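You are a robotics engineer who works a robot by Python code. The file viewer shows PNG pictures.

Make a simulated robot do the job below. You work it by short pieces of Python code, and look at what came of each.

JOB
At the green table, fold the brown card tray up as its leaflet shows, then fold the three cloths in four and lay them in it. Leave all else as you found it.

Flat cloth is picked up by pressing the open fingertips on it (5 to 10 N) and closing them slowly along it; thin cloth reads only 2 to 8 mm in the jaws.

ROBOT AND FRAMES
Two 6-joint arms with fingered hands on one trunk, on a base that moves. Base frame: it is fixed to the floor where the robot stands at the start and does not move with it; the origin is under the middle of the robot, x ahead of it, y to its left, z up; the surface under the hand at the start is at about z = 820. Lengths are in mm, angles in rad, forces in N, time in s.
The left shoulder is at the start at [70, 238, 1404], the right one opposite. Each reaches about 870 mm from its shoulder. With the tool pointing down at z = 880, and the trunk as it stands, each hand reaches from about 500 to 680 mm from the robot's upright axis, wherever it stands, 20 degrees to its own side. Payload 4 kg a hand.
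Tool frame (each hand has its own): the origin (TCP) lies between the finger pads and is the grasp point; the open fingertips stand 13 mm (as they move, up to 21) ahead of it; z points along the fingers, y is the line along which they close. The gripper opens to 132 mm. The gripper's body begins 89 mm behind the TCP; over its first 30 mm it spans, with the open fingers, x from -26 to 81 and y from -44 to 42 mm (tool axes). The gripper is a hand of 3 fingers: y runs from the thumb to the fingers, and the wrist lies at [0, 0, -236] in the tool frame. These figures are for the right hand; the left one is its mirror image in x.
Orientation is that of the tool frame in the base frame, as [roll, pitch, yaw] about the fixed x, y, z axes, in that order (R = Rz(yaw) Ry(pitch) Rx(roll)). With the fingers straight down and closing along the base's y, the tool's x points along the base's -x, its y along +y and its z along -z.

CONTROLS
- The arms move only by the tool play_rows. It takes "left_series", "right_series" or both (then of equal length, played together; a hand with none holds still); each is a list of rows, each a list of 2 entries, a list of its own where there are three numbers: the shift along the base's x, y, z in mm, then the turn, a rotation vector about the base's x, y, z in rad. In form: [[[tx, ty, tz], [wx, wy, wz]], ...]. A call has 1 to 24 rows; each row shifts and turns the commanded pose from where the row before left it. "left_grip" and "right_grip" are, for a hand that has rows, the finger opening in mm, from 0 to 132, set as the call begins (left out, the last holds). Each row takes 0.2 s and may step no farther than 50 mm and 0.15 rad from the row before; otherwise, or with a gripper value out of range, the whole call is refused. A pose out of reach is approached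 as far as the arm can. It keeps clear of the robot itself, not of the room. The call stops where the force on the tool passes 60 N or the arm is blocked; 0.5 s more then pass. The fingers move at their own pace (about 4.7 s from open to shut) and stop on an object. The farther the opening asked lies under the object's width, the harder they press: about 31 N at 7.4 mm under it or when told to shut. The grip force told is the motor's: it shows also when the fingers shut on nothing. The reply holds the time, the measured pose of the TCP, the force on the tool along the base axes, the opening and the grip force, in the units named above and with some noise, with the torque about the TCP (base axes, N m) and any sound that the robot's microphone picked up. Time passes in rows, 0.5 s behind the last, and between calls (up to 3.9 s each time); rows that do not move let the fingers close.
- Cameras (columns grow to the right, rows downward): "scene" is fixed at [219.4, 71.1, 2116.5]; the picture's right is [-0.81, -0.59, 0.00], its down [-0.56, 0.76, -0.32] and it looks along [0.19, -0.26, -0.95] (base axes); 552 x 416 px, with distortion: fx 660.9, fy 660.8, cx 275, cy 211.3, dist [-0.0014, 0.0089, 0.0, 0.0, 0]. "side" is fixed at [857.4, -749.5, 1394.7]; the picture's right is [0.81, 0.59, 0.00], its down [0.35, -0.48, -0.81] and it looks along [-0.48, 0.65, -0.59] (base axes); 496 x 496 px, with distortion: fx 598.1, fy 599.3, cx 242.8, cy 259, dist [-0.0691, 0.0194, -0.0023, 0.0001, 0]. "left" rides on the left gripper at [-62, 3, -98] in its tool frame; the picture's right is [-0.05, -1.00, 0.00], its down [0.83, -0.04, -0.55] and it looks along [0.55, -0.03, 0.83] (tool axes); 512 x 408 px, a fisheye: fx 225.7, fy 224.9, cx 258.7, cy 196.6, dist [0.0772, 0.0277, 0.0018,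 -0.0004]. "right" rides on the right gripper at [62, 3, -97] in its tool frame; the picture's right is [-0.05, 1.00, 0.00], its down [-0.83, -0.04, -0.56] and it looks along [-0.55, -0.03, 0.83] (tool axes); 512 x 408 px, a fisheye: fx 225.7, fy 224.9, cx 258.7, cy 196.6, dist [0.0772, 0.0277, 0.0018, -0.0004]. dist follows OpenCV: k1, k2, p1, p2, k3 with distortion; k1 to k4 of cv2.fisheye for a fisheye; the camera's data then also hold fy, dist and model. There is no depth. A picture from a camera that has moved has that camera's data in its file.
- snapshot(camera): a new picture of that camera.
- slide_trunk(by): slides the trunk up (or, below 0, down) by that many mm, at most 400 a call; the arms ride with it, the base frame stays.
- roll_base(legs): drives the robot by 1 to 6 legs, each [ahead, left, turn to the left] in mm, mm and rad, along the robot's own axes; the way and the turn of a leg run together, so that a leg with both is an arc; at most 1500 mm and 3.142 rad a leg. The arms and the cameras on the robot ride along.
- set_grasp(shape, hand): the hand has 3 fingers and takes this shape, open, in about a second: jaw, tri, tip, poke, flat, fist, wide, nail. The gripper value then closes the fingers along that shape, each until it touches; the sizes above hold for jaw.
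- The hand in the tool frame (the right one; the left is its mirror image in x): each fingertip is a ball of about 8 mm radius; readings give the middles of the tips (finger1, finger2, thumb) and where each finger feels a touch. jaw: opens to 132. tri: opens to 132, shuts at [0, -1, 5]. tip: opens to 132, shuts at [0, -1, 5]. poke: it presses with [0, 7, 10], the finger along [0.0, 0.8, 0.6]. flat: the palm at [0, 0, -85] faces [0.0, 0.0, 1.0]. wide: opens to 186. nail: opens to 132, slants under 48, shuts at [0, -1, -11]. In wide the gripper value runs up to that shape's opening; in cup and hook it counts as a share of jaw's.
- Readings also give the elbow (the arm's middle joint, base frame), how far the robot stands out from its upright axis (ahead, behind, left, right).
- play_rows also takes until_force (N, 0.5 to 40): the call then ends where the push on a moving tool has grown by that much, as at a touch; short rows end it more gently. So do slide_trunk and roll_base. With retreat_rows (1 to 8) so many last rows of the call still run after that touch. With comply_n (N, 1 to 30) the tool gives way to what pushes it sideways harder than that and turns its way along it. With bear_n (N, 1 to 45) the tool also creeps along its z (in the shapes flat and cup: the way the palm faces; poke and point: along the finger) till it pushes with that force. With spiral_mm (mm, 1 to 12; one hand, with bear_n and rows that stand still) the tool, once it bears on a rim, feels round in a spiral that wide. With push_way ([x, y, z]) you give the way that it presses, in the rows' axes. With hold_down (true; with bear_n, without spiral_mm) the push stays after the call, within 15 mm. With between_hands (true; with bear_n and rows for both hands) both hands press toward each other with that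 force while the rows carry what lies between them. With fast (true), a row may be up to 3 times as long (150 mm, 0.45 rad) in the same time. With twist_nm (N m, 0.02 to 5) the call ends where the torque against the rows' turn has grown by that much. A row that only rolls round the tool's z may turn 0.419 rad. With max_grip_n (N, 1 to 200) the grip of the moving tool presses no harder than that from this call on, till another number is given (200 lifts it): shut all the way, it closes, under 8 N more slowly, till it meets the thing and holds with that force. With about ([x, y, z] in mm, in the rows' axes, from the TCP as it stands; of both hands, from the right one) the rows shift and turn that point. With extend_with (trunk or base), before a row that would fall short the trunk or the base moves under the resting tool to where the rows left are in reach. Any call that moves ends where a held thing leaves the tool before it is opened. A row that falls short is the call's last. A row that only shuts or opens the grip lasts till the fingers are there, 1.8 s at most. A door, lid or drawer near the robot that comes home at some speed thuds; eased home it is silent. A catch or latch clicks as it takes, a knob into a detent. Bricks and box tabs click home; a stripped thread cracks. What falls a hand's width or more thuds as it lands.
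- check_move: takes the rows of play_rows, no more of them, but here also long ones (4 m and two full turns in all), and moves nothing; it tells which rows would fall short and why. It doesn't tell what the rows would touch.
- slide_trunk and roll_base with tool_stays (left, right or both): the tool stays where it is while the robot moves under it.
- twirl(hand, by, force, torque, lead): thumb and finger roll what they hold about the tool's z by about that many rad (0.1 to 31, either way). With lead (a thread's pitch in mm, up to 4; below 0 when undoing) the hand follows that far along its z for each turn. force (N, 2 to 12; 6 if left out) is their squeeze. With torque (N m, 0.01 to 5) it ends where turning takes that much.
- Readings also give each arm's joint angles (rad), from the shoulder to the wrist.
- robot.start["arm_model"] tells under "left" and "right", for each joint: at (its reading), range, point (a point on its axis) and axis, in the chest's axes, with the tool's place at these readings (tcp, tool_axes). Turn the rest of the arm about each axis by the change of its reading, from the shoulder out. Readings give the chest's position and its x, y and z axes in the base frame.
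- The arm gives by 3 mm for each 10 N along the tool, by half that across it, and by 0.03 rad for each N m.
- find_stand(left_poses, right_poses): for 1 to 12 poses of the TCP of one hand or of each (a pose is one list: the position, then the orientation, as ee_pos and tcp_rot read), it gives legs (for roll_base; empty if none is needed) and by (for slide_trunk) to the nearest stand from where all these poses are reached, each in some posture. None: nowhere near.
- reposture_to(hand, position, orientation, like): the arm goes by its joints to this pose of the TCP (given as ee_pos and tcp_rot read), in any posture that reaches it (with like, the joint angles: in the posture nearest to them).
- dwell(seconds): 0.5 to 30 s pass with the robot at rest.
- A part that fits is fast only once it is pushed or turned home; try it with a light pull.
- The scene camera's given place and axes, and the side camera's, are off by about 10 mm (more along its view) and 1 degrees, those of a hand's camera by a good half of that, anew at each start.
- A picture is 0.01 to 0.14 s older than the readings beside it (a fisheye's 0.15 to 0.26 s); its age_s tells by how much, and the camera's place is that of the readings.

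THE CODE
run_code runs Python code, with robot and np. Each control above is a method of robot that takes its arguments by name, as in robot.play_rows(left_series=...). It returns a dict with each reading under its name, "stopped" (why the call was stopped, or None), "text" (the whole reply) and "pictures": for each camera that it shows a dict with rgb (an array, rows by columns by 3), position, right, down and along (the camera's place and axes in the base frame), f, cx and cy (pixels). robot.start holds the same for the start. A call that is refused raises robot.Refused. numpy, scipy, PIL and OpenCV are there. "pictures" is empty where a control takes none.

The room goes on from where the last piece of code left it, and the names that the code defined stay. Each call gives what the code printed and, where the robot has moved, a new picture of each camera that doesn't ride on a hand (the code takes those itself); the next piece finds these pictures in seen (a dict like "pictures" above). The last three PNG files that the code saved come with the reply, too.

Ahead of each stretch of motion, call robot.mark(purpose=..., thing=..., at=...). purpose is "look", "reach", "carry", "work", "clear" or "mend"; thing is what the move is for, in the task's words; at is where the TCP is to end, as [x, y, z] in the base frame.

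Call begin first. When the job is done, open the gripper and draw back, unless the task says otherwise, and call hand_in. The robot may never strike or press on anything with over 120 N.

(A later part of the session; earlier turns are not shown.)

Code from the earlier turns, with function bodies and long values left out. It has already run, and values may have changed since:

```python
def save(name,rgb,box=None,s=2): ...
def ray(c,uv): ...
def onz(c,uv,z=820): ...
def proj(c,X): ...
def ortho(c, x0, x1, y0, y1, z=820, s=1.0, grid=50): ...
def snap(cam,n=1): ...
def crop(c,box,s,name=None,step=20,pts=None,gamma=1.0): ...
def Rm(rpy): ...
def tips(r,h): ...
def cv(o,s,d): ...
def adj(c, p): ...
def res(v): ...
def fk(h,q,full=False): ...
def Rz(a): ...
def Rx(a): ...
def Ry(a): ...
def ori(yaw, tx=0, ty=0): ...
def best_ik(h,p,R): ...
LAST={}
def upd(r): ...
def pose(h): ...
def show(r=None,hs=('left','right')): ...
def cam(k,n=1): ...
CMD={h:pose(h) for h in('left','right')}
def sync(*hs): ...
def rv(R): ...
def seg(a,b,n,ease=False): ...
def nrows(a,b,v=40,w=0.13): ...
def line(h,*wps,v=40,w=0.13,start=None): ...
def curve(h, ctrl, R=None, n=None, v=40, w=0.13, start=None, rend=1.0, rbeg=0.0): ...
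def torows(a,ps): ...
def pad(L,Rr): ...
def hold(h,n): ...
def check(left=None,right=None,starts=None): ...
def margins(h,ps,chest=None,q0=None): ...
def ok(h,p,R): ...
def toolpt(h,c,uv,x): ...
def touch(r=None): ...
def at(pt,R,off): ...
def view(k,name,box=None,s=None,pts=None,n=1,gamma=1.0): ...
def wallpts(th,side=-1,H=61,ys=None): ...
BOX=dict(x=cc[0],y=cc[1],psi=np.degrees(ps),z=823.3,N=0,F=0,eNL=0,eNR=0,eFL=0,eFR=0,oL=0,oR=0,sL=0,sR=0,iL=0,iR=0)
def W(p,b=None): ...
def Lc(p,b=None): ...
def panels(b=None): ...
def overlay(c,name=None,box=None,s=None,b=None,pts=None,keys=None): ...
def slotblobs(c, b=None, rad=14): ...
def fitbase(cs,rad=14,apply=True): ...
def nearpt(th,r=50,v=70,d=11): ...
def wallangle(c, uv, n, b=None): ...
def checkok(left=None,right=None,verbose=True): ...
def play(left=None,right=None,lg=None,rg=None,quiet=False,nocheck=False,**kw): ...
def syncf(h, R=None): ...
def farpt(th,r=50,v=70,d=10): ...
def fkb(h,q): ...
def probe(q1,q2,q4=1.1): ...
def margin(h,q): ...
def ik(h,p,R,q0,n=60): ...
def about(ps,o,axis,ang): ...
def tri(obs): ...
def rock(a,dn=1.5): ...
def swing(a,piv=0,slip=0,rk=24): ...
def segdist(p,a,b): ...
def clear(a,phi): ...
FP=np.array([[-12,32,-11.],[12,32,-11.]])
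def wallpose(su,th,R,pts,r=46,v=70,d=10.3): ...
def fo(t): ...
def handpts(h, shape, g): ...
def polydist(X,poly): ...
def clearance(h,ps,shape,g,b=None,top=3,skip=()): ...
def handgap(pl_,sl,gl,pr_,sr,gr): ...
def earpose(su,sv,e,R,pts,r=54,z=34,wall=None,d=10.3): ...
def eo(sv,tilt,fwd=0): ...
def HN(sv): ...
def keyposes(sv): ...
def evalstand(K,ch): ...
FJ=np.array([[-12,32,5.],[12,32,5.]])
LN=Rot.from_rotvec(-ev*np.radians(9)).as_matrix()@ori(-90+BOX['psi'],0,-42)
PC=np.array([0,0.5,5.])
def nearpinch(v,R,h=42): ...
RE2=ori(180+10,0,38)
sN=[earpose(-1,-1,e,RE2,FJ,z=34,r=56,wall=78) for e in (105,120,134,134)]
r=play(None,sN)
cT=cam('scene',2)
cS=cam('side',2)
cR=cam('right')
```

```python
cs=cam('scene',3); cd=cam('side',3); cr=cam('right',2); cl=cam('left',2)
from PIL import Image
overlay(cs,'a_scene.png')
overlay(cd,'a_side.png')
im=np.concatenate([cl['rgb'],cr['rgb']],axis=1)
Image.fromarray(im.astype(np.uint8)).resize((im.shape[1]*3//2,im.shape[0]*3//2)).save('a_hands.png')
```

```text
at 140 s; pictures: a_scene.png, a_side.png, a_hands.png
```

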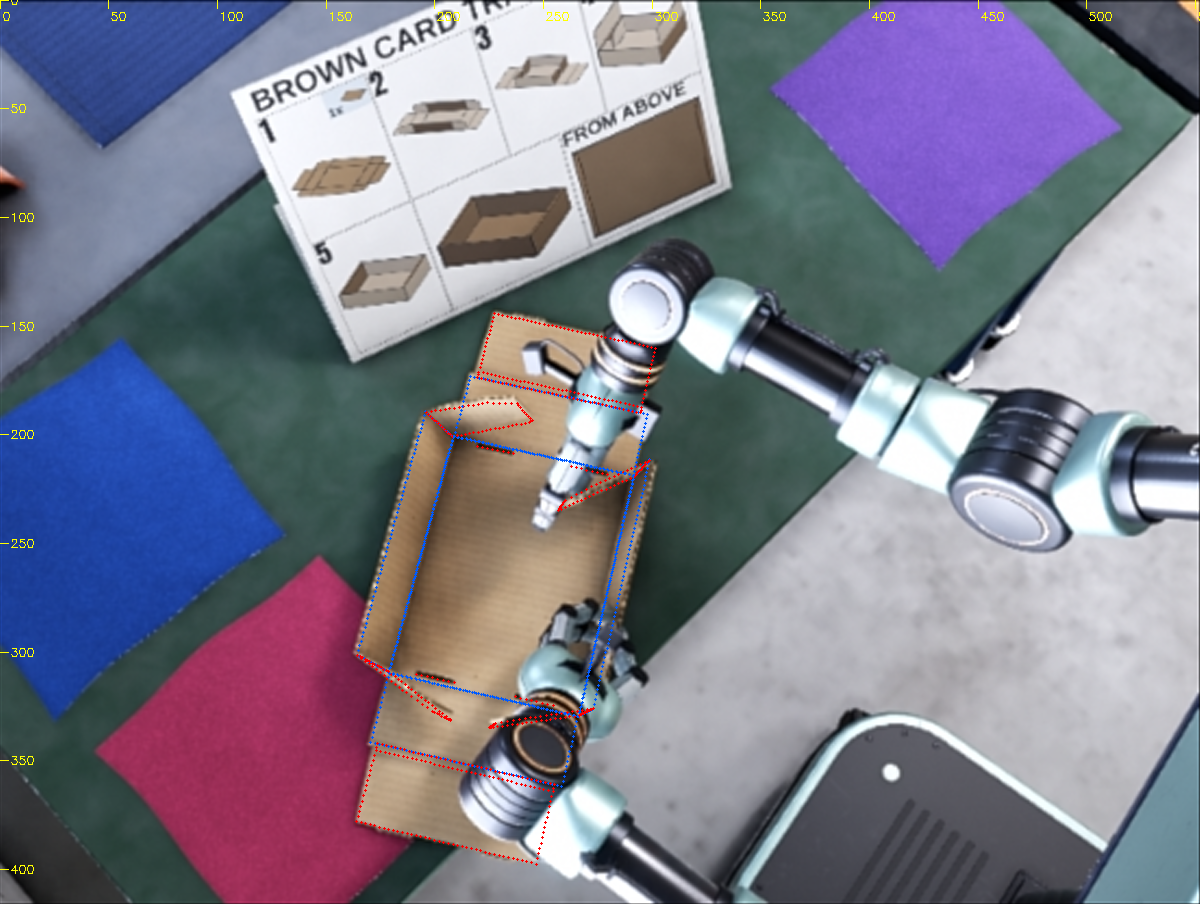

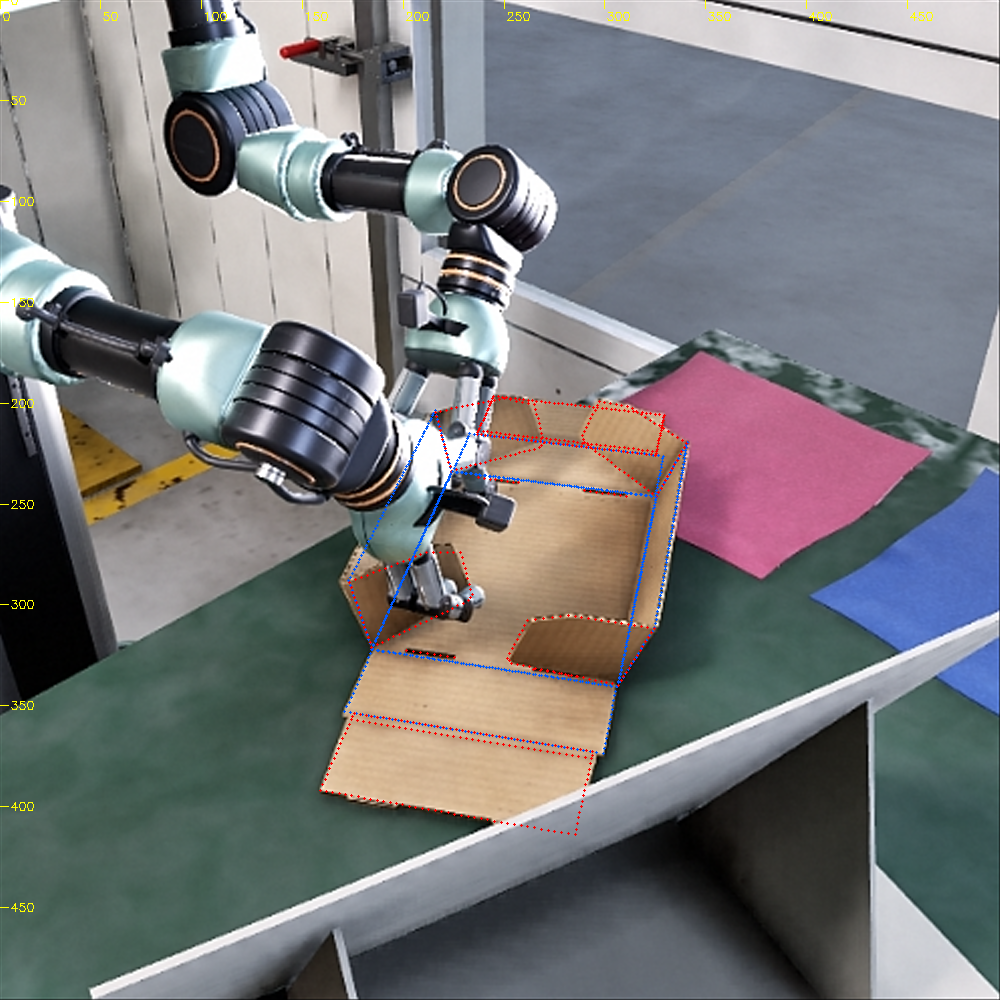

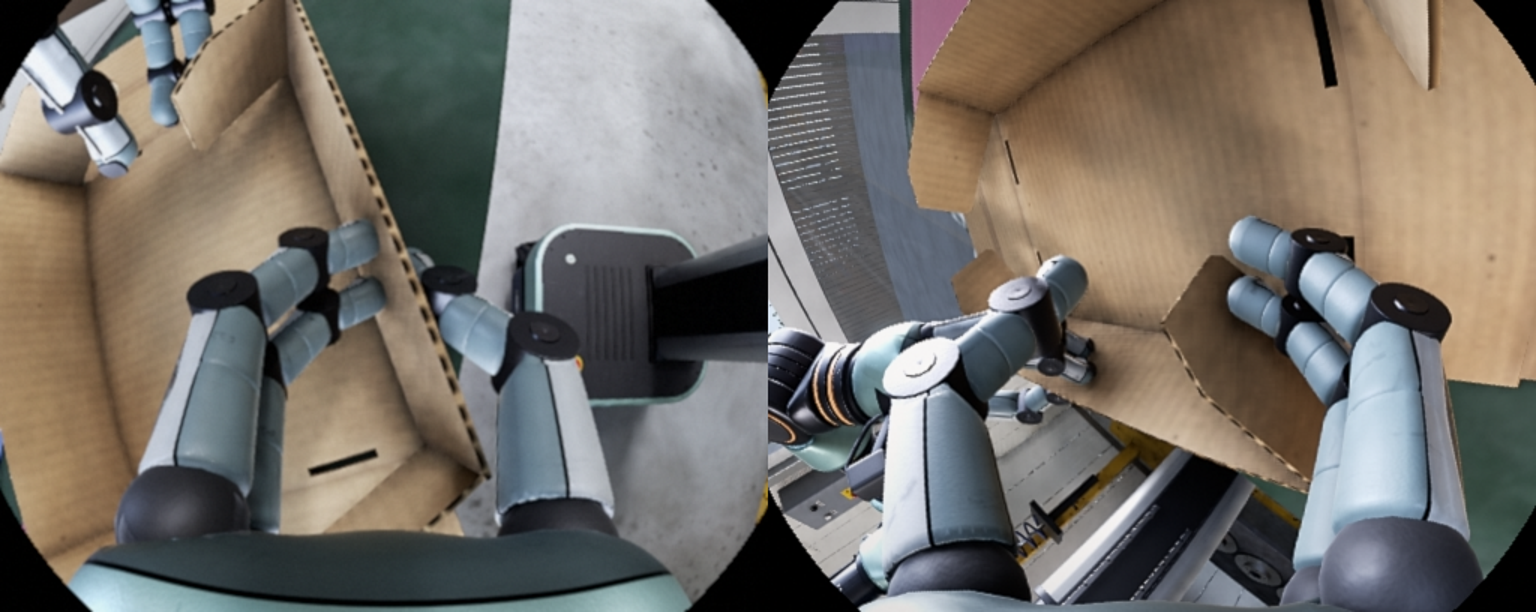

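```python
print(LAST['text'])
print([k for k in LAST.keys()])
ims=[]
for c in (cl,cr,cs,cd):
    o=ortho(c,-1400,600,-1200,800,z=0,s=0.3,grid=200)
    ims.append(np.array(o)[...,:3] if not isinstance(o,tuple) else np.array(o[0]))
print([i.shape for i in ims])
Image.fromarray(np.concatenate([np.concatenate(ims[:2],1),np.concatenate(ims[2:],1)],0).astype(np.uint8)).save('floor.png')
b0=dict(BOX)
print(eo(-1,40)); BOX['psi']=0; print(eo(-1,40)); BOX.update(b0)
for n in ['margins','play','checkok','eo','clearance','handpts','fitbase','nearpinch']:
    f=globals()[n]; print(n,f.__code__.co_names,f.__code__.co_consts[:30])
```

```text
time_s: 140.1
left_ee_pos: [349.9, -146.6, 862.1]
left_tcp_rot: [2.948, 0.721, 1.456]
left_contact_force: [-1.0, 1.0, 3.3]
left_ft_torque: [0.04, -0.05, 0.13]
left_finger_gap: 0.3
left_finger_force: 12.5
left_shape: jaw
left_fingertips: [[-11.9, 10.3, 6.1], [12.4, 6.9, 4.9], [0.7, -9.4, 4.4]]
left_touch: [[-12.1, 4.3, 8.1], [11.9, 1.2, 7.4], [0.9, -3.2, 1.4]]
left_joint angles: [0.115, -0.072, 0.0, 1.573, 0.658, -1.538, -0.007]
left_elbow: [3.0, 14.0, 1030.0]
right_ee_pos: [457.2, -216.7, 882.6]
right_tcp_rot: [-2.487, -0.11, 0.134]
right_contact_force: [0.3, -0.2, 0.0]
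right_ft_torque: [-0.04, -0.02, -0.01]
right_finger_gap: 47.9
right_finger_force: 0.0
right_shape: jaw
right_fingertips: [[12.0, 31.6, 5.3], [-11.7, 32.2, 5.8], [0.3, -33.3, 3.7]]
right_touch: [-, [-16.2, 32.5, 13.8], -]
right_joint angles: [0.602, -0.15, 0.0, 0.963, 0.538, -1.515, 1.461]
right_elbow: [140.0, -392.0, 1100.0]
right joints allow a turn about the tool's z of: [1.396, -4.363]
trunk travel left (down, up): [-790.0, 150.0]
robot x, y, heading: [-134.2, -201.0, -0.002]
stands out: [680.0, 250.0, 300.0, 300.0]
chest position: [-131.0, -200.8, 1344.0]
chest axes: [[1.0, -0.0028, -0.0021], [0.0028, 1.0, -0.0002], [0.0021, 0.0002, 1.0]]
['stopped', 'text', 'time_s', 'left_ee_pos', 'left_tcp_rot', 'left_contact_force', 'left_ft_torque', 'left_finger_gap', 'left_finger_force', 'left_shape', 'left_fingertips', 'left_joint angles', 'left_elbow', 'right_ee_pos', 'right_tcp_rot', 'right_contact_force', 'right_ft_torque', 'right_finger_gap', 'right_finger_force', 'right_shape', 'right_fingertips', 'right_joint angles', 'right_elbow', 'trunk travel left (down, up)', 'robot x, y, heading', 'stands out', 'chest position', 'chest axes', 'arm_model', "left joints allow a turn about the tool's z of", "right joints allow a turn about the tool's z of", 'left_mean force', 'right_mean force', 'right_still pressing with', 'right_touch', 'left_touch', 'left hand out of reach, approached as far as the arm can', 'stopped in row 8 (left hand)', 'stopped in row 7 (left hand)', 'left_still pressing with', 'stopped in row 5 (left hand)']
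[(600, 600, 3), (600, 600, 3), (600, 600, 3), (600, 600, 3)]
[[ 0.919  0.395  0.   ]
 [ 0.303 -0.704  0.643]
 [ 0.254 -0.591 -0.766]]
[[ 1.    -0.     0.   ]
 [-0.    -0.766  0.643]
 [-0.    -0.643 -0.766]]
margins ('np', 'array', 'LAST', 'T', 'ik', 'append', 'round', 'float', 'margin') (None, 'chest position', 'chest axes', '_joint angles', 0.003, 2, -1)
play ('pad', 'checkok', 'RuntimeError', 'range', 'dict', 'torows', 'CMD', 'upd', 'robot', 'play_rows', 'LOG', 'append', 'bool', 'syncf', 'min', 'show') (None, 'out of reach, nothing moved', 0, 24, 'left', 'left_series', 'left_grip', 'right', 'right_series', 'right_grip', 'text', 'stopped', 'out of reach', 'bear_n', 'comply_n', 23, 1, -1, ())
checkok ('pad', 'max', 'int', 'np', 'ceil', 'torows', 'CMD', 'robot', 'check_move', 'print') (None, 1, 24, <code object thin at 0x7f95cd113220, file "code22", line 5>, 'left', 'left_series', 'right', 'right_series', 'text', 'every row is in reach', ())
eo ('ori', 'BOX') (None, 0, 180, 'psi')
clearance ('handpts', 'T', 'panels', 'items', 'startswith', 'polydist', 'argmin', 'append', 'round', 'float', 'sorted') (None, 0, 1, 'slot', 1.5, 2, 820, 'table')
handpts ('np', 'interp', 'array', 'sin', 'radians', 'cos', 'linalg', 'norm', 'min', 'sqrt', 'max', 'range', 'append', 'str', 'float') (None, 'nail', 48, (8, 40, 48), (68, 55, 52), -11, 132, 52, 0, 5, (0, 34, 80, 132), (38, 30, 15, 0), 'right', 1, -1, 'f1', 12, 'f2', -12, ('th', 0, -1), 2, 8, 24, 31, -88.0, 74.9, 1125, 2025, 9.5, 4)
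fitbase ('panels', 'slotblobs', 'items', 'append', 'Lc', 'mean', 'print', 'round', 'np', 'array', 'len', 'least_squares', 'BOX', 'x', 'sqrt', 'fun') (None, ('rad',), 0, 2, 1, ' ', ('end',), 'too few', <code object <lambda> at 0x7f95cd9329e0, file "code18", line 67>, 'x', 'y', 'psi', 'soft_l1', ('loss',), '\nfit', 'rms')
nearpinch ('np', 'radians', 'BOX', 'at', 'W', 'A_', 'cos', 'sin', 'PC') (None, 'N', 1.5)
at 140 s; pictures: floor.png
```

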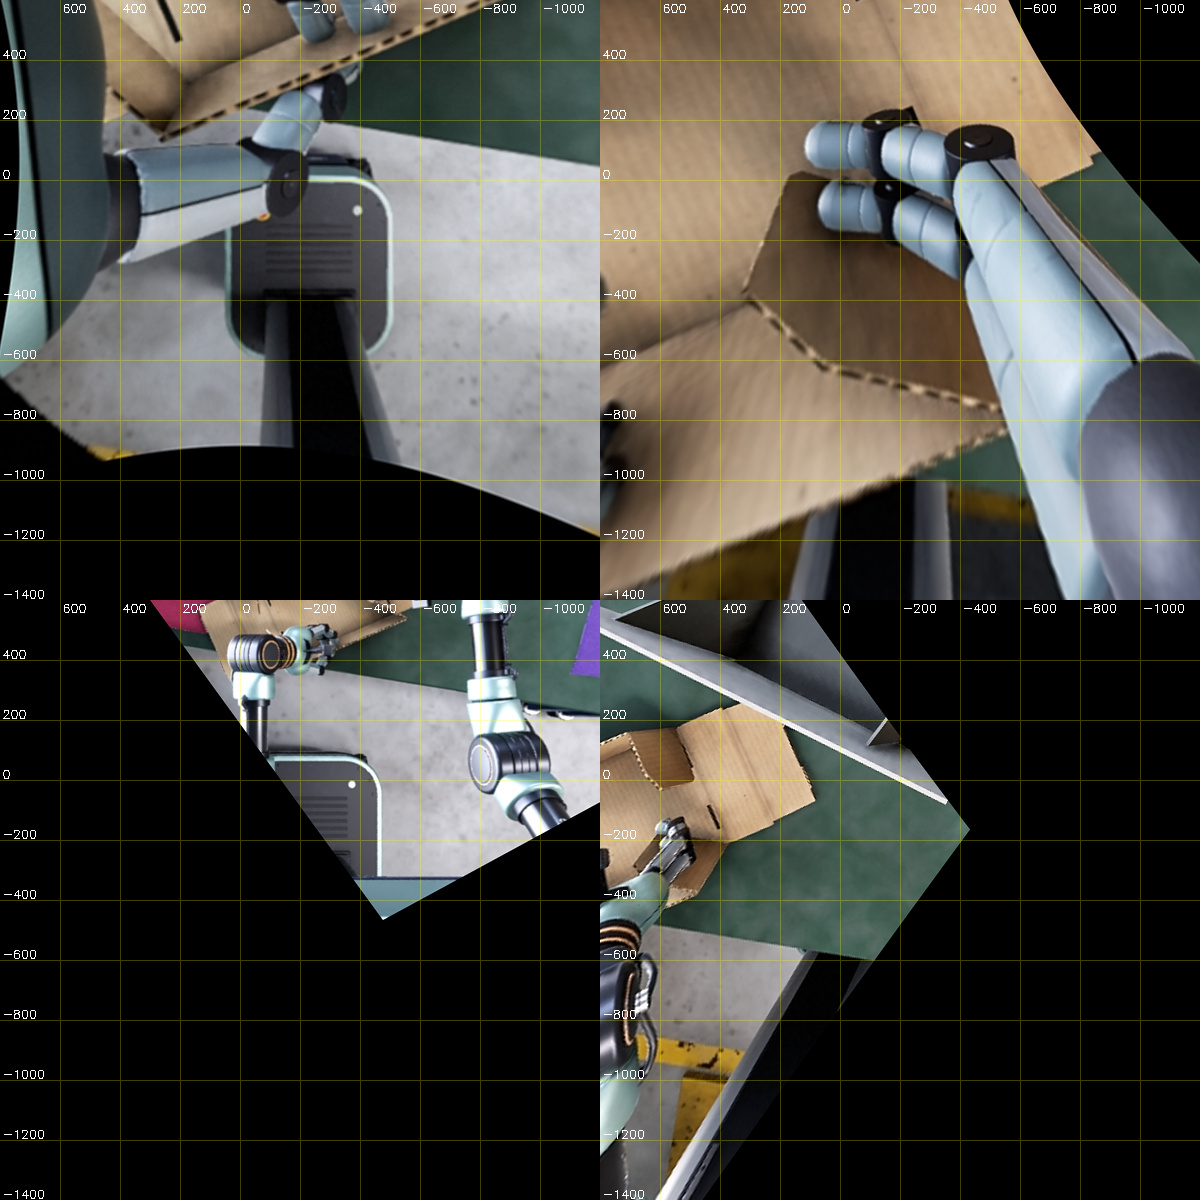

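```python
np.set_printoptions(precision=3,suppress=True)
print('FJ',FJ,'FP',FP,'PC',PC)
hp=handpts('right','jaw',0)
print(type(hp), [np.shape(x) for x in hp] if isinstance(hp,(tuple,list)) else np.shape(hp))
def withb(**kw):
    b=dict(BOX); b.update(kw); return b
def eob(sv,tilt,fwd=0,b=None):
    b=b or BOX
    old=BOX['psi']; BOX['psi']=b['psi']; R=eo(sv,tilt,fwd); BOX['psi']=old; return R
bn=withb(x=450,y=-200,psi=0,eNR=74)
FT0=np.array([0,8,5.])   # middle of the two finger balls, jaw shut
for tilt in (22,25,28,32):
  for v in (15,25,35):
    R=eob(-1,tilt,0,bn)
    ps=at(W([5,-v,8],bn),R,FT0)
    bf=dict(bn); bf.update(N=90,F=90,eNR=90,eFR=90,oR=90,sR=90,iR=90)
    print(tilt,v,ps[0],margins('right',[ps]),clearance('right',ps,'jaw',0,b=bn,top=2,skip=('floor','table')),clearance('right',ps,'jaw',0,b=bf,top=2,skip=('floor','table')))
print(list(panels().keys()))
print(Lc(pose('left')[0]),Lc(tips(LAST,'right')[0]),Lc(tips(LAST,'right')[1]),Lc(tips(LAST,'right')[2]))
```

```text
FJ [[-12.  32.   5.]
 [ 12.  32.   5.]] FP [[-12.  32. -11.]
 [ 12.  32. -11.]] PC [0.  0.5 5. ]
<class 'tuple'> [(52, 3), (52,), (52,)]
22 15 [ 455.    -209.456  838.933] ([0.0], array([ 0.66 , -0.253,  0.   ,  0.795,  0.183, -1.415,  1.696])) [(-1.5, 'base', 'f1d0'), (3.3, 'table', 'f1d0')] [(-1.5, 'base', 'f1d0'), (3.3, 'table', 'f1d0')]
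22 25 [ 455.    -219.456  838.933] ([0.02], array([ 0.651, -0.237,  0.   ,  0.818,  0.195, -1.43 ,  1.686])) [(-1.5, 'base', 'f1d0'), (3.3, 'table', 'f1d0')] [(-1.5, 'base', 'f1d0'), (3.3, 'table', 'f1d0')]
22 35 [ 455.    -229.456  838.933] ([0.03], array([ 0.642, -0.22 ,  0.   ,  0.838,  0.207, -1.444,  1.676])) [(-1.5, 'base', 'f1d0'), (3.3, 'table', 'f1d0')] [(-1.5, 'base', 'f1d0'), (3.3, 'table', 'f1d0')]
25 15 [ 455.    -209.863  839.212] ([0.02], array([ 0.654, -0.232,  0.   ,  0.799,  0.253, -1.41 ,  1.672])) [(-1.5, 'base', 'f1d0'), (3.3, 'table', 'f1d0')] [(-1.5, 'base', 'f1d0'), (3.3, 'table', 'f1d0')]
25 25 [ 455.    -219.863  839.212] ([0.04], array([ 0.645, -0.216,  0.   ,  0.819,  0.265, -1.425,  1.662])) [(-1.5, 'base', 'f1d0'), (3.3, 'table', 'f1d0')] [(-1.5, 'base', 'f1d0'), (3.3, 'table', 'f1d0')]
25 35 [ 455.    -229.863  839.212] ([0.05], array([ 0.637, -0.199,  0.   ,  0.838,  0.278, -1.438,  1.653])) [(-1.5, 'base', 'f1d0'), (3.3, 'table', 'f1d0')] [(-1.5, 'base', 'f1d0'), (3.3, 'table', 'f1d0')]
28 15 [ 455.    -210.284  839.471] ([0.04], array([ 0.649, -0.211,  0.   ,  0.796,  0.323, -1.403,  1.646])) [(-1.5, 'base', 'f1d0'), (3.3, 'table', 'f1d0')] [(-1.5, 'base', 'f1d0'), (3.3, 'table', 'f1d0')]
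28 25 [ 455.    -220.284  839.471] ([0.06], array([ 0.641, -0.194,  0.   ,  0.815,  0.335, -1.417,  1.637])) [(-1.5, 'base', 'f1d0'), (3.3, 'table', 'f1d0')] [(-1.5, 'base', 'f1d0'), (3.3, 'table', 'f1d0')]
28 35 [ 455.    -230.284  839.471] ([0.07], array([ 0.632, -0.177,  0.   ,  0.835,  0.348, -1.432,  1.629])) [(-1.5, 'base', 'f1d0'), (3.3, 'table', 'f1d0')] [(-1.5, 'base', 'f1d0'), (3.3, 'table', 'f1d0')]
32 15 [ 455.    -210.865  839.78 ] ([0.07], array([ 0.645, -0.183,  0.   ,  0.786,  0.417, -1.392,  1.609])) [(-1.5, 'base', 'f1d0'), (3.3, 'table', 'f1d0')] [(-1.5, 'base', 'f1d0'), (3.3, 'table', 'f1d0')]
32 25 [ 455.    -220.865  839.78 ] ([0.09], array([ 0.638, -0.166,  0.   ,  0.802,  0.43 , -1.406,  1.601])) [(-1.5, 'base', 'f1d0'), (3.3, 'table', 'f1d0')] [(-1.5, 'base', 'f1d0'), (3.3, 'table', 'f1d0')]
32 35 [ 455.    -230.865  839.78 ] ([0.1], array([ 0.632, -0.149,  0.   ,  0.816,  0.443, -1.419,  1.593])) [(-1.5, 'base', 'f1d0'), (3.3, 'table', 'f1d0')] [(-1.5, 'base', 'f1d0'), (-0.9, 'iR', 'f1p4')]
['base', 'N', 'eNL', 'eNR', 'F', 'eFL', 'eFR', 'oL', 'sL', 'iL', 'slot-1L', 'slot1L', 'oR', 'sR', 'iR', 'slot-1R', 'slot1R']
[-99.585  43.413  38.8  ] [-20.607 -88.308  37.315] [-43.263 -82.164  33.956] [-22.546 -35.327  76.567]
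at 140 s; pictures: none, as the robot has not moved
```

```python
RH=ori(180,0,30)
p0,R0=CMD['right']
tgt=at(W([8,-55,10.5]),RH,FT0)
mid1=(p0+W([38,0,2])-W([0,0,0]))
P1=curve('right',[p0+(W([42,-6,4])-W([0,0,0])), tgt[0]+[0,-6,22], tgt[0]],R=RH,n=8)
gs=np.linspace(48,0,9)[1:]
for ps,g in zip(P1,gs):
    f=[Lc(ps[0]+ps[1]@np.array([x,8+g/2,5])) for x in (-12,12)]
    print(np.round(f[0]),np.round(f[1]),g,[ (e,clearance('right',ps,'jaw',g,b=withb(eNR=e),top=1,skip=('base','table'))[0]) for e in (130,110,90,74)])
print(margins('right',P1)[0])
piv=pose('left')[0]+pose('left')[1]@PC; print(piv)
P2=[about(tgt,piv,[0,0,1],np.float64(a)) for a in np.linspace(0,-23.3,7)[1:]]
print([np.round(p[0]) for p in P2])
print(margins('right',[(p[0],RH) for p in P2])[0])
print(handgap(CMD['left'],'jaw',0,(P2[-1][0],RH),'jaw',0), handgap(CMD['left'],'jaw',0,tgt,'jaw',0))
```

```text
[-35. -82.  37.] [-12. -89.  39.] 42.0 [(130, (3.0, 'eNR', 'f2d0')), (110, (-8.8, 'eNR', 'f2d3')), (90, (-10.5, 'eNR', 'f1m1')), (74, (-6.0, 'eNR', 'f2p0'))]
[-27. -80.  38.] [ -4. -87.  40.] 36.0 [(130, (7.2, 'eNR', 'f2d0')), (110, (-8.9, 'eNR', 'f2d2')), (90, (-11.4, 'eNR', 'f2m3')), (74, (-2.1, 'eNR', 'f2p0'))]
[-18. -77.  38.] [  5. -84.  40.] 30.0 [(130, (10.2, 'eNR', 'f2d0')), (110, (-8.8, 'eNR', 'f2d2')), (90, (-9.7, 'eNR', 'f2m3')), (74, (2.9, 'eNR', 'f2p0'))]
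[-11. -72.  35.] [ 11. -80.  36.] 24.0 [(130, (12.2, 'eNR', 'f2d0')), (110, (-9.8, 'eNR', 'f2d3')), (90, (-10.7, 'eNR', 'f2p0')), (74, (7.6, 'eNR', 'f2p1'))]
[ -7. -67.  30.] [ 15. -75.  31.] 18.0 [(130, (12.6, 'eNR', 'f2d1')), (110, (-10.3, 'eNR', 'f2m0')), (90, (-6.6, 'eNR', 'f2p1')), (74, (11.4, 'eNR', 'f2p2'))]
[ -6. -61.  24.] [ 17. -69.  24.] 12.0 [(130, (11.0, 'eNR', 'f2d2')), (110, (-10.8, 'eNR', 'f2m1')), (90, (-3.6, 'eNR', 'f2p2')), (74, (13.8, 'eNR', 'f2p3'))]
[ -4. -55.  17.] [ 18. -64.  17.] 6.0 [(130, (8.7, 'eNR', 'f2d3')), (110, (-10.4, 'eNR', 'f2m2')), (90, (-1.6, 'eNR', 'f2p3')), (74, (12.5, 'table', 'f2d0'))]
[ -3. -50.  10.] [ 19. -60.  10.] 0.0 [(130, (5.7, 'eNR', 'f2m0')), (110, (-11.5, 'eNR', 'f2p0')), (90, (-0.7, 'eNR', 'f2p4')), (74, (5.8, 'table', 'f1d0'))]
[0.11, 0.11, 0.12, 0.12, 0.12, 0.12, 0.06, -1]
[ 350.979 -149.921  858.487]
[array([ 485., -199.,  842.]), array([ 481., -208.,  842.]), array([ 477., -217.,  842.]), array([ 472., -225.,  842.]), array([ 466., -233.,  842.]), array([ 461., -241.,  842.])]
[0.07, 0.11, 0.11, 0.11, 0.11, 0.11]
(101.5, 'f1m0', 'thm0') (100.7, 'f1m0', 'thm1')
at 140 s; pictures: none, as the robot has not moved
```

```python
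for (u,v,yaw) in ((8,-55,180),(3,-58,180),(3,-58,176)):
    RH=ori(180,0,30) if yaw==180 else Rz(yaw-180)@ori(180,0,30) if False else eob(-1,30,0,withb(psi=yaw-180))
    tgt=at(W([u,v,7.0]),RH,FT0)
    P1=curve('right',[p0+(W([36,-6,4])-W([0,0,0])), tgt[0]+[0,-6,22], tgt[0]],R=RH,n=8)
    print(u,v,yaw,tgt[0],margins('right',P1)[0],checkok(right=P1),[ (e,clearance('right',tgt,'jaw',0,b=withb(eNR=e),top=1,skip=('base','table'))[0]) for e in (135,130,125,120)])
```

```text
8 -55 180 [ 487.612 -190.08   838.63 ] [0.11, 0.11, 0.12, 0.12, 0.12, 0.12, 0.0, -1] True [(135, (2.3, 'table', 'f1d0')), (130, (2.3, 'table', 'f1d0')), (125, (-0.0, 'eNR', 'f2m0')), (120, (-6.2, 'eNR', 'f2m1'))]
3 -58 180 [ 484.203 -194.812  838.63 ] [0.11, 0.11, 0.12, 0.12, 0.12, 0.11, 0.11, -0.02] True [(135, (2.3, 'table', 'f1d0')), (130, (2.3, 'table', 'f1d0')), (125, (-3.3, 'eNR', 'f2m0')), (120, (-8.0, 'eNR', 'f2m1'))]
3 -58 176 [ 484.762 -194.828  838.62 ] [0.11, 0.11, 0.11, 0.12, 0.12, 0.11, 0.12, -0.05] True [(135, (1.9, 'table', 'f1d0')), (130, (1.9, 'table', 'f1d0')), (125, (-4.5, 'eNR', 'f2m0')), (120, (-9.3, 'eNR', 'f2m1'))]
at 140 s; pictures: scene, side
```

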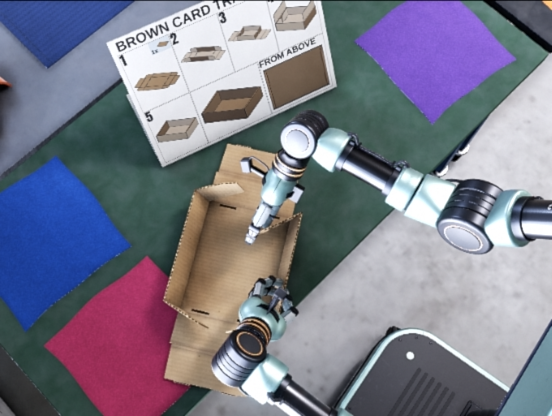

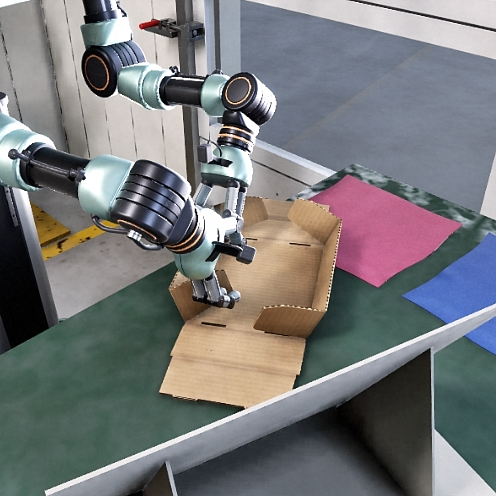

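```python
RH=ori(180,0,30)
tgt=at(W([6,-56,9.5]),RH,FT0)
P1=curve('right',[p0+(W([38,-6,4])-W([0,0,0])), tgt[0]+[0,-6,22], tgt[0]],R=RH,n=9)
pl,Rl=CMD['left']
PL=[(pl+[0,0,1.2*(i+1)/9],Rl) for i in range(9)]
robot.mark(purpose='mend',thing='brown card tray (turn it back straight)',at=[float(x) for x in tgt[0]])
r=play(left=PL,right=P1,rg=0)
cs=cam('scene',2); cr=cam('right',2); cl=cam('left',1)
im=np.concatenate([cl['rgb'],cr['rgb']],axis=1)
Image.fromarray(im.astype(np.uint8)).resize((im.shape[1]*3//2,im.shape[0]*3//2)).save('a_hands.png')
fitbase([cs,cam('side',2)])
```

```text
t 142.4 stopped: None
  left [ 350.2 -147.3  862.6] [2.95  0.721 1.456] F [ 0.  -0.2  0.5] T [ 0.05 -0.04  0.07] gap 0.0 11.9
  right [ 486.7 -191.6  840.8] [-2.623 -0.002  0.   ] F [0.  0.2 0.2] T [-0.06  0.01  0.  ] gap 0.0 3.0
  > left_touch: [[-12.2, 2.1, 7.5], [12.1, 2.0, 8.1], [-0.3, -2.3, 1.8]]
  > left joints allow a turn about the tool's z of: [2.967, -2.967]
  > right joints allow a turn about the tool's z of: [1.396, -4.538]
slot1L [53.5 93.   0. ] slot-1R [ -63.5 -118.9    0. ] slot1L [53.1 95.1  0. ] slot-1R [ -60.  -115.2    0. ] 
fit [ 459.205 -160.02    17.028] rms 1.6881833170824476
at 143 s; pictures: scene, side, a_hands.png
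```

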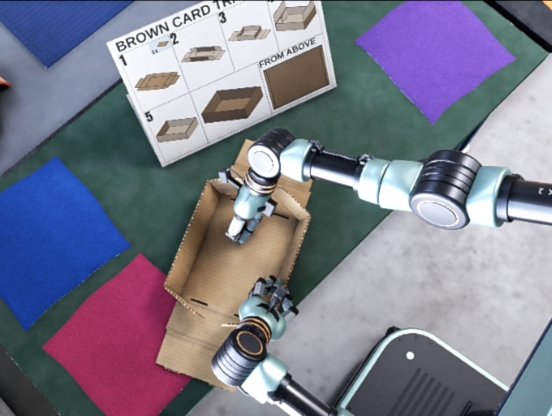

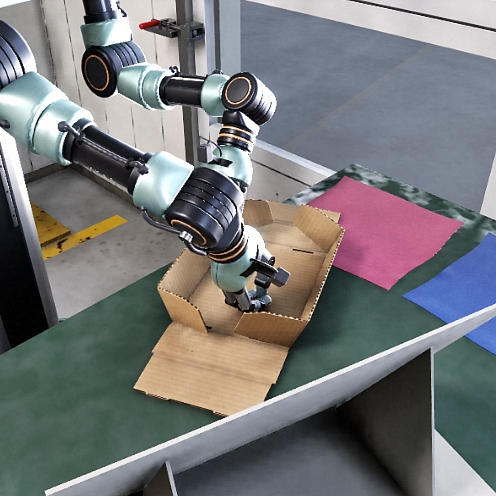

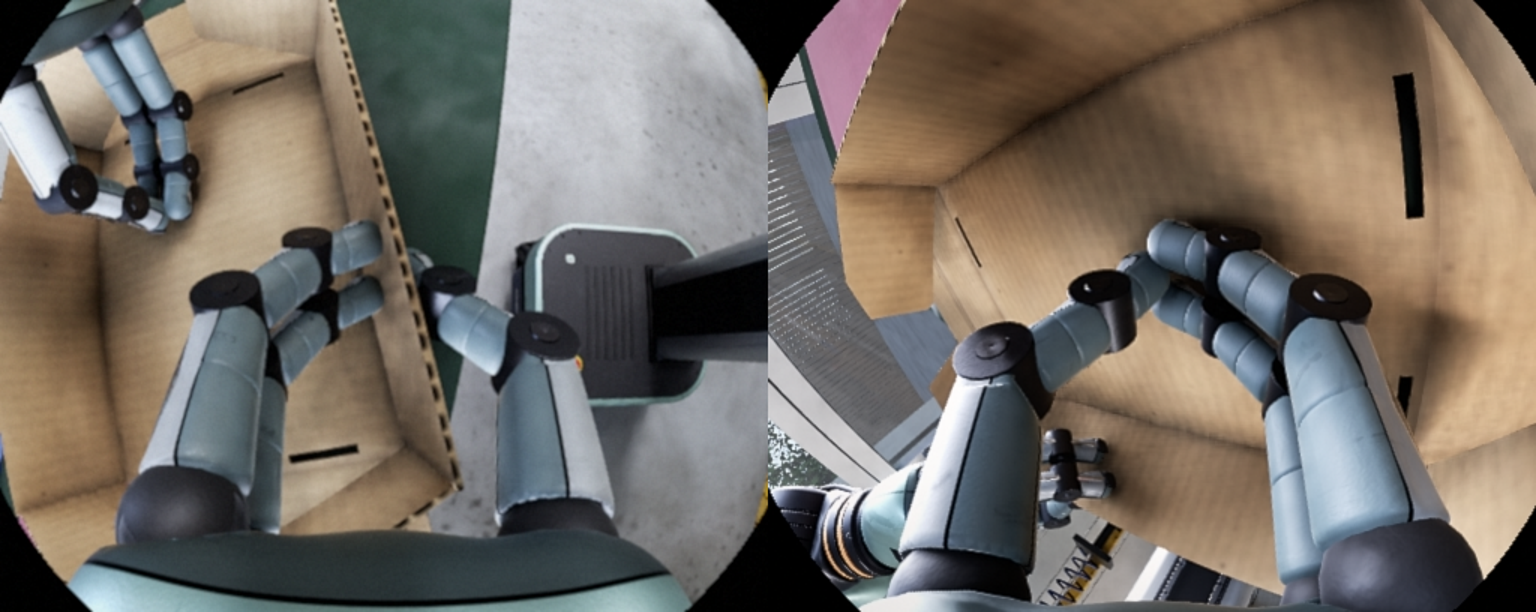

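```python
BOX['eNR']=74
cs=cam('scene',3); cd=cam('side',3)
fitbase([cs,cd,cr,cl],rad=10)
overlay(cs,'a_scene.png',box=(130,110,340,416))
overlay(cd,'a_side.png',box=(110,170,380,440))
print(Lc(tips(LAST,'right')[0]),Lc(tips(LAST,'right')[1]), Lc(pose('left')[0]))
```

```text
slot1L [ 46.2 110.7   0. ] slot-1R [ -47. -113.    0.] slot1L [ 45.6 112.8   0. ] slot-1R [ -44.7 -108.4    0. ] slot1L [ 44.4 110.4   0. ] slot-1L [-46. 109.   0.] slot-1R [ -48.8 -112.9    0. ] 
fit [ 458.816 -161.196   16.926] rms 1.7412429593481564
[ 29.154 -42.614  10.927] [  5.519 -35.785  10.68 ] [-99.865  44.915  39.3  ]
at 143 s; pictures: a_scene.png, a_side.png
```

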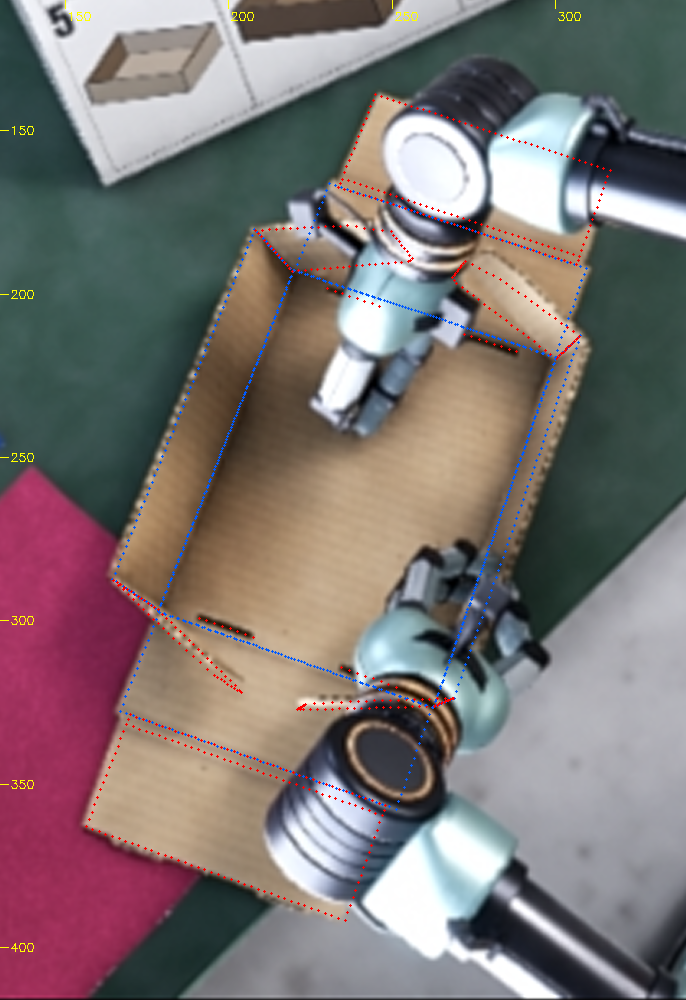

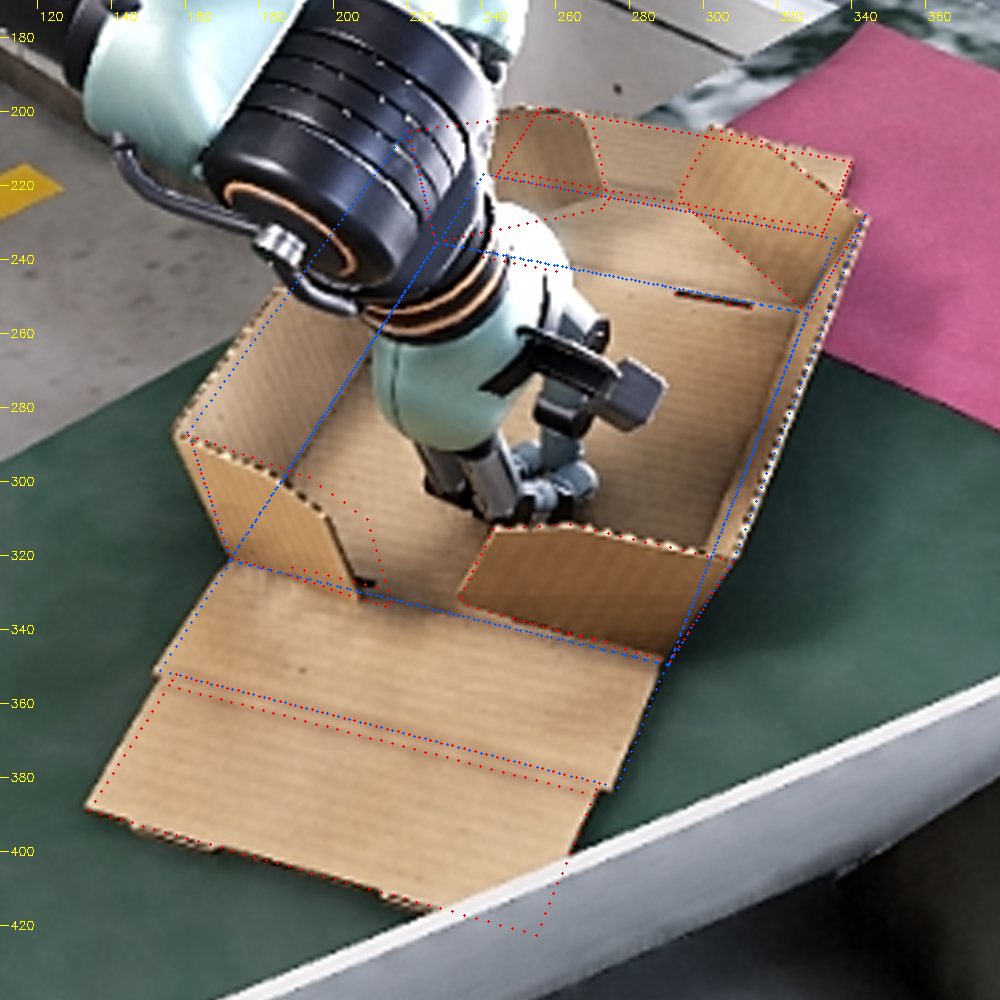

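```python
BOX['eNR']=63; BOX['N']=76
piv=pose('left')[0]+pose('left')[1]@PC
s=CMD['right']
s0=(s[0]-[0,0,2.0],s[1])
P2=[s0]*4+[(about(s0,piv,[0,0,1],a)[0],RH) for a in np.linspace(0,-17.5,6)[1:]]
robot.mark(purpose='mend',thing='brown card tray (turn it back straight)',at=[float(x) for x in P2[-1][0]])
r=play(right=P2,bear_n=6,push_way=[0,0,-1],max_grip_n=200)
cs=cam('scene',2); cd=cam('side',2)
BOX.update(x=449,y=-192,psi=0)
fitbase([cs,cd],rad=16); fitbase([cs,cd],rad=8)
overlay(cs,'a_scene.png',box=(130,110,380,416))
```

```text
t 143.2 stopped: None
  right [ 487.1 -191.8  837. ] [-2.621 -0.005  0.   ] F [0.3 1.  3.4] T [-0.02 -0.03 -0.01] gap 0.0 2.8
  > left_touch: [[-11.7, 2.5, 7.4], [10.9, 1.7, 6.5], [1.2, -2.6, 2.3]]
  > right_touch: [[8.6, 4.6, 8.0], -, -]
  > right hand out of reach, approached as far as the arm can: row 2 (row 2: the arm is stretched; short by 0.0 mm and 0.0 rad)
  > right joints allow a turn about the tool's z of: [0.175, 0.0]
slot1R [  27.4 -102.7    0. ] too few
too few
at 144 s; pictures: scene, side, a_scene.png
```

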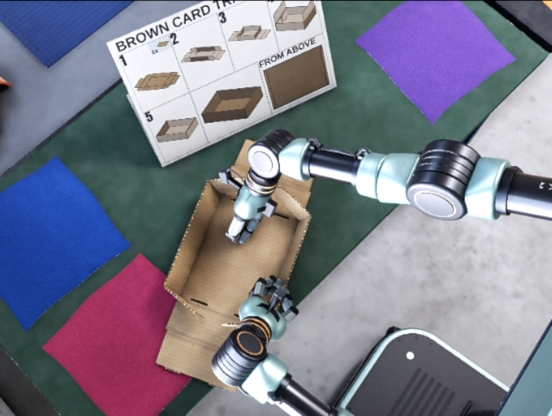

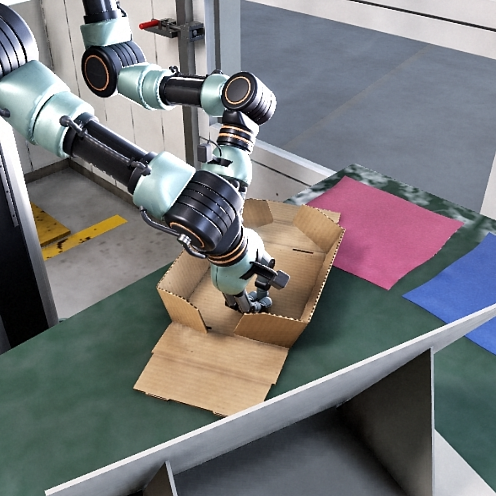

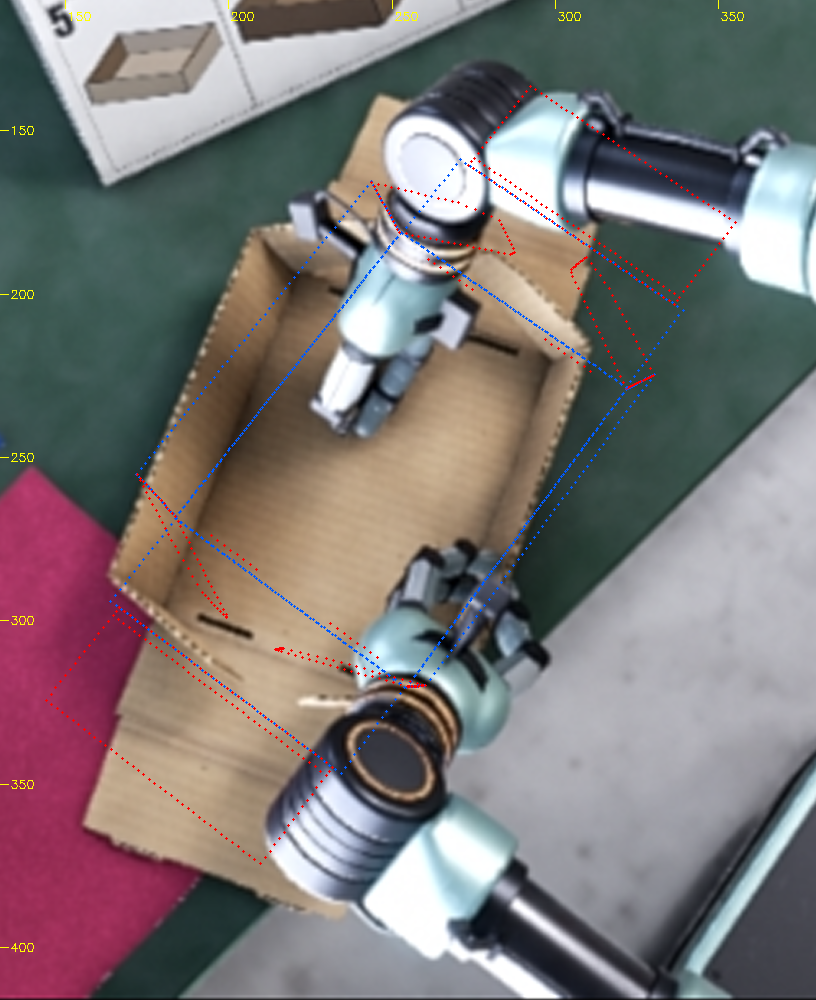

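```python
BOX.update(x=458.8,y=-161.2,psi=16.9)
print(CMD['right'][0],pose('right')[0],LAST['chest position'])
s0=(CMD['right'][0].copy(),RH)
P2=[(about(s0,piv,[0,0,1],a)[0],RH) for a in np.linspace(0,-17.5,7)[1:]]
r=play(right=P2,bear_n=6,push_way=[0,0,-1],nocheck=True)
cs=cam('scene',2); cd=cam('side',2)
if not r['stopped'] and np.linalg.norm(pose('right')[0][:2]-P2[-1][0][:2])<5: BOX.update(x=449,y=-192,psi=0)
fitbase([cs,cd],rad=16); fitbase([cs,cd],rad=8)
overlay(cs,'a_scene.png',box=(130,110,380,416))
```

```text
[ 487.057 -191.767  836.171] [ 487.1 -191.8  837. ] [-130.8, -200.8, 1344.1]
t 147.4 stopped: None
  right [ 467.8 -230.6  835.4] [-2.613 -0.003  0.   ] F [0.8 1.2 4.9] T [-0.02  0.   -0.01] gap 0.0 3.4
  > left_touch: [[-11.5, 2.9, 6.8], [11.2, 2.1, 6.9], [0.0, -1.8, 1.8]]
  > right_touch: [[9.3, 4.5, 7.9], -, -]
  > right joints allow a turn about the tool's z of: [1.396, -4.538]
slot-1L [-63.5 126.6   0. ] slot1L [ 22.9 150.3   0. ] 
fit [ 458.219 -161.903   15.219] rms 0.9218831947613018
slot1L [ 45.7 110.5   0. ] slot-1R [ -49.1 -114.6    0. ] slot1R [  45.2 -113.8    0. ] slot-1L [-44.8 111.9   0. ] slot1L [ 44.8 112.1   0. ] 
fit [ 457.546 -163.172   14.812] rms 0.9802740024201124
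at 147 s; pictures: scene, side, a_scene.png
```

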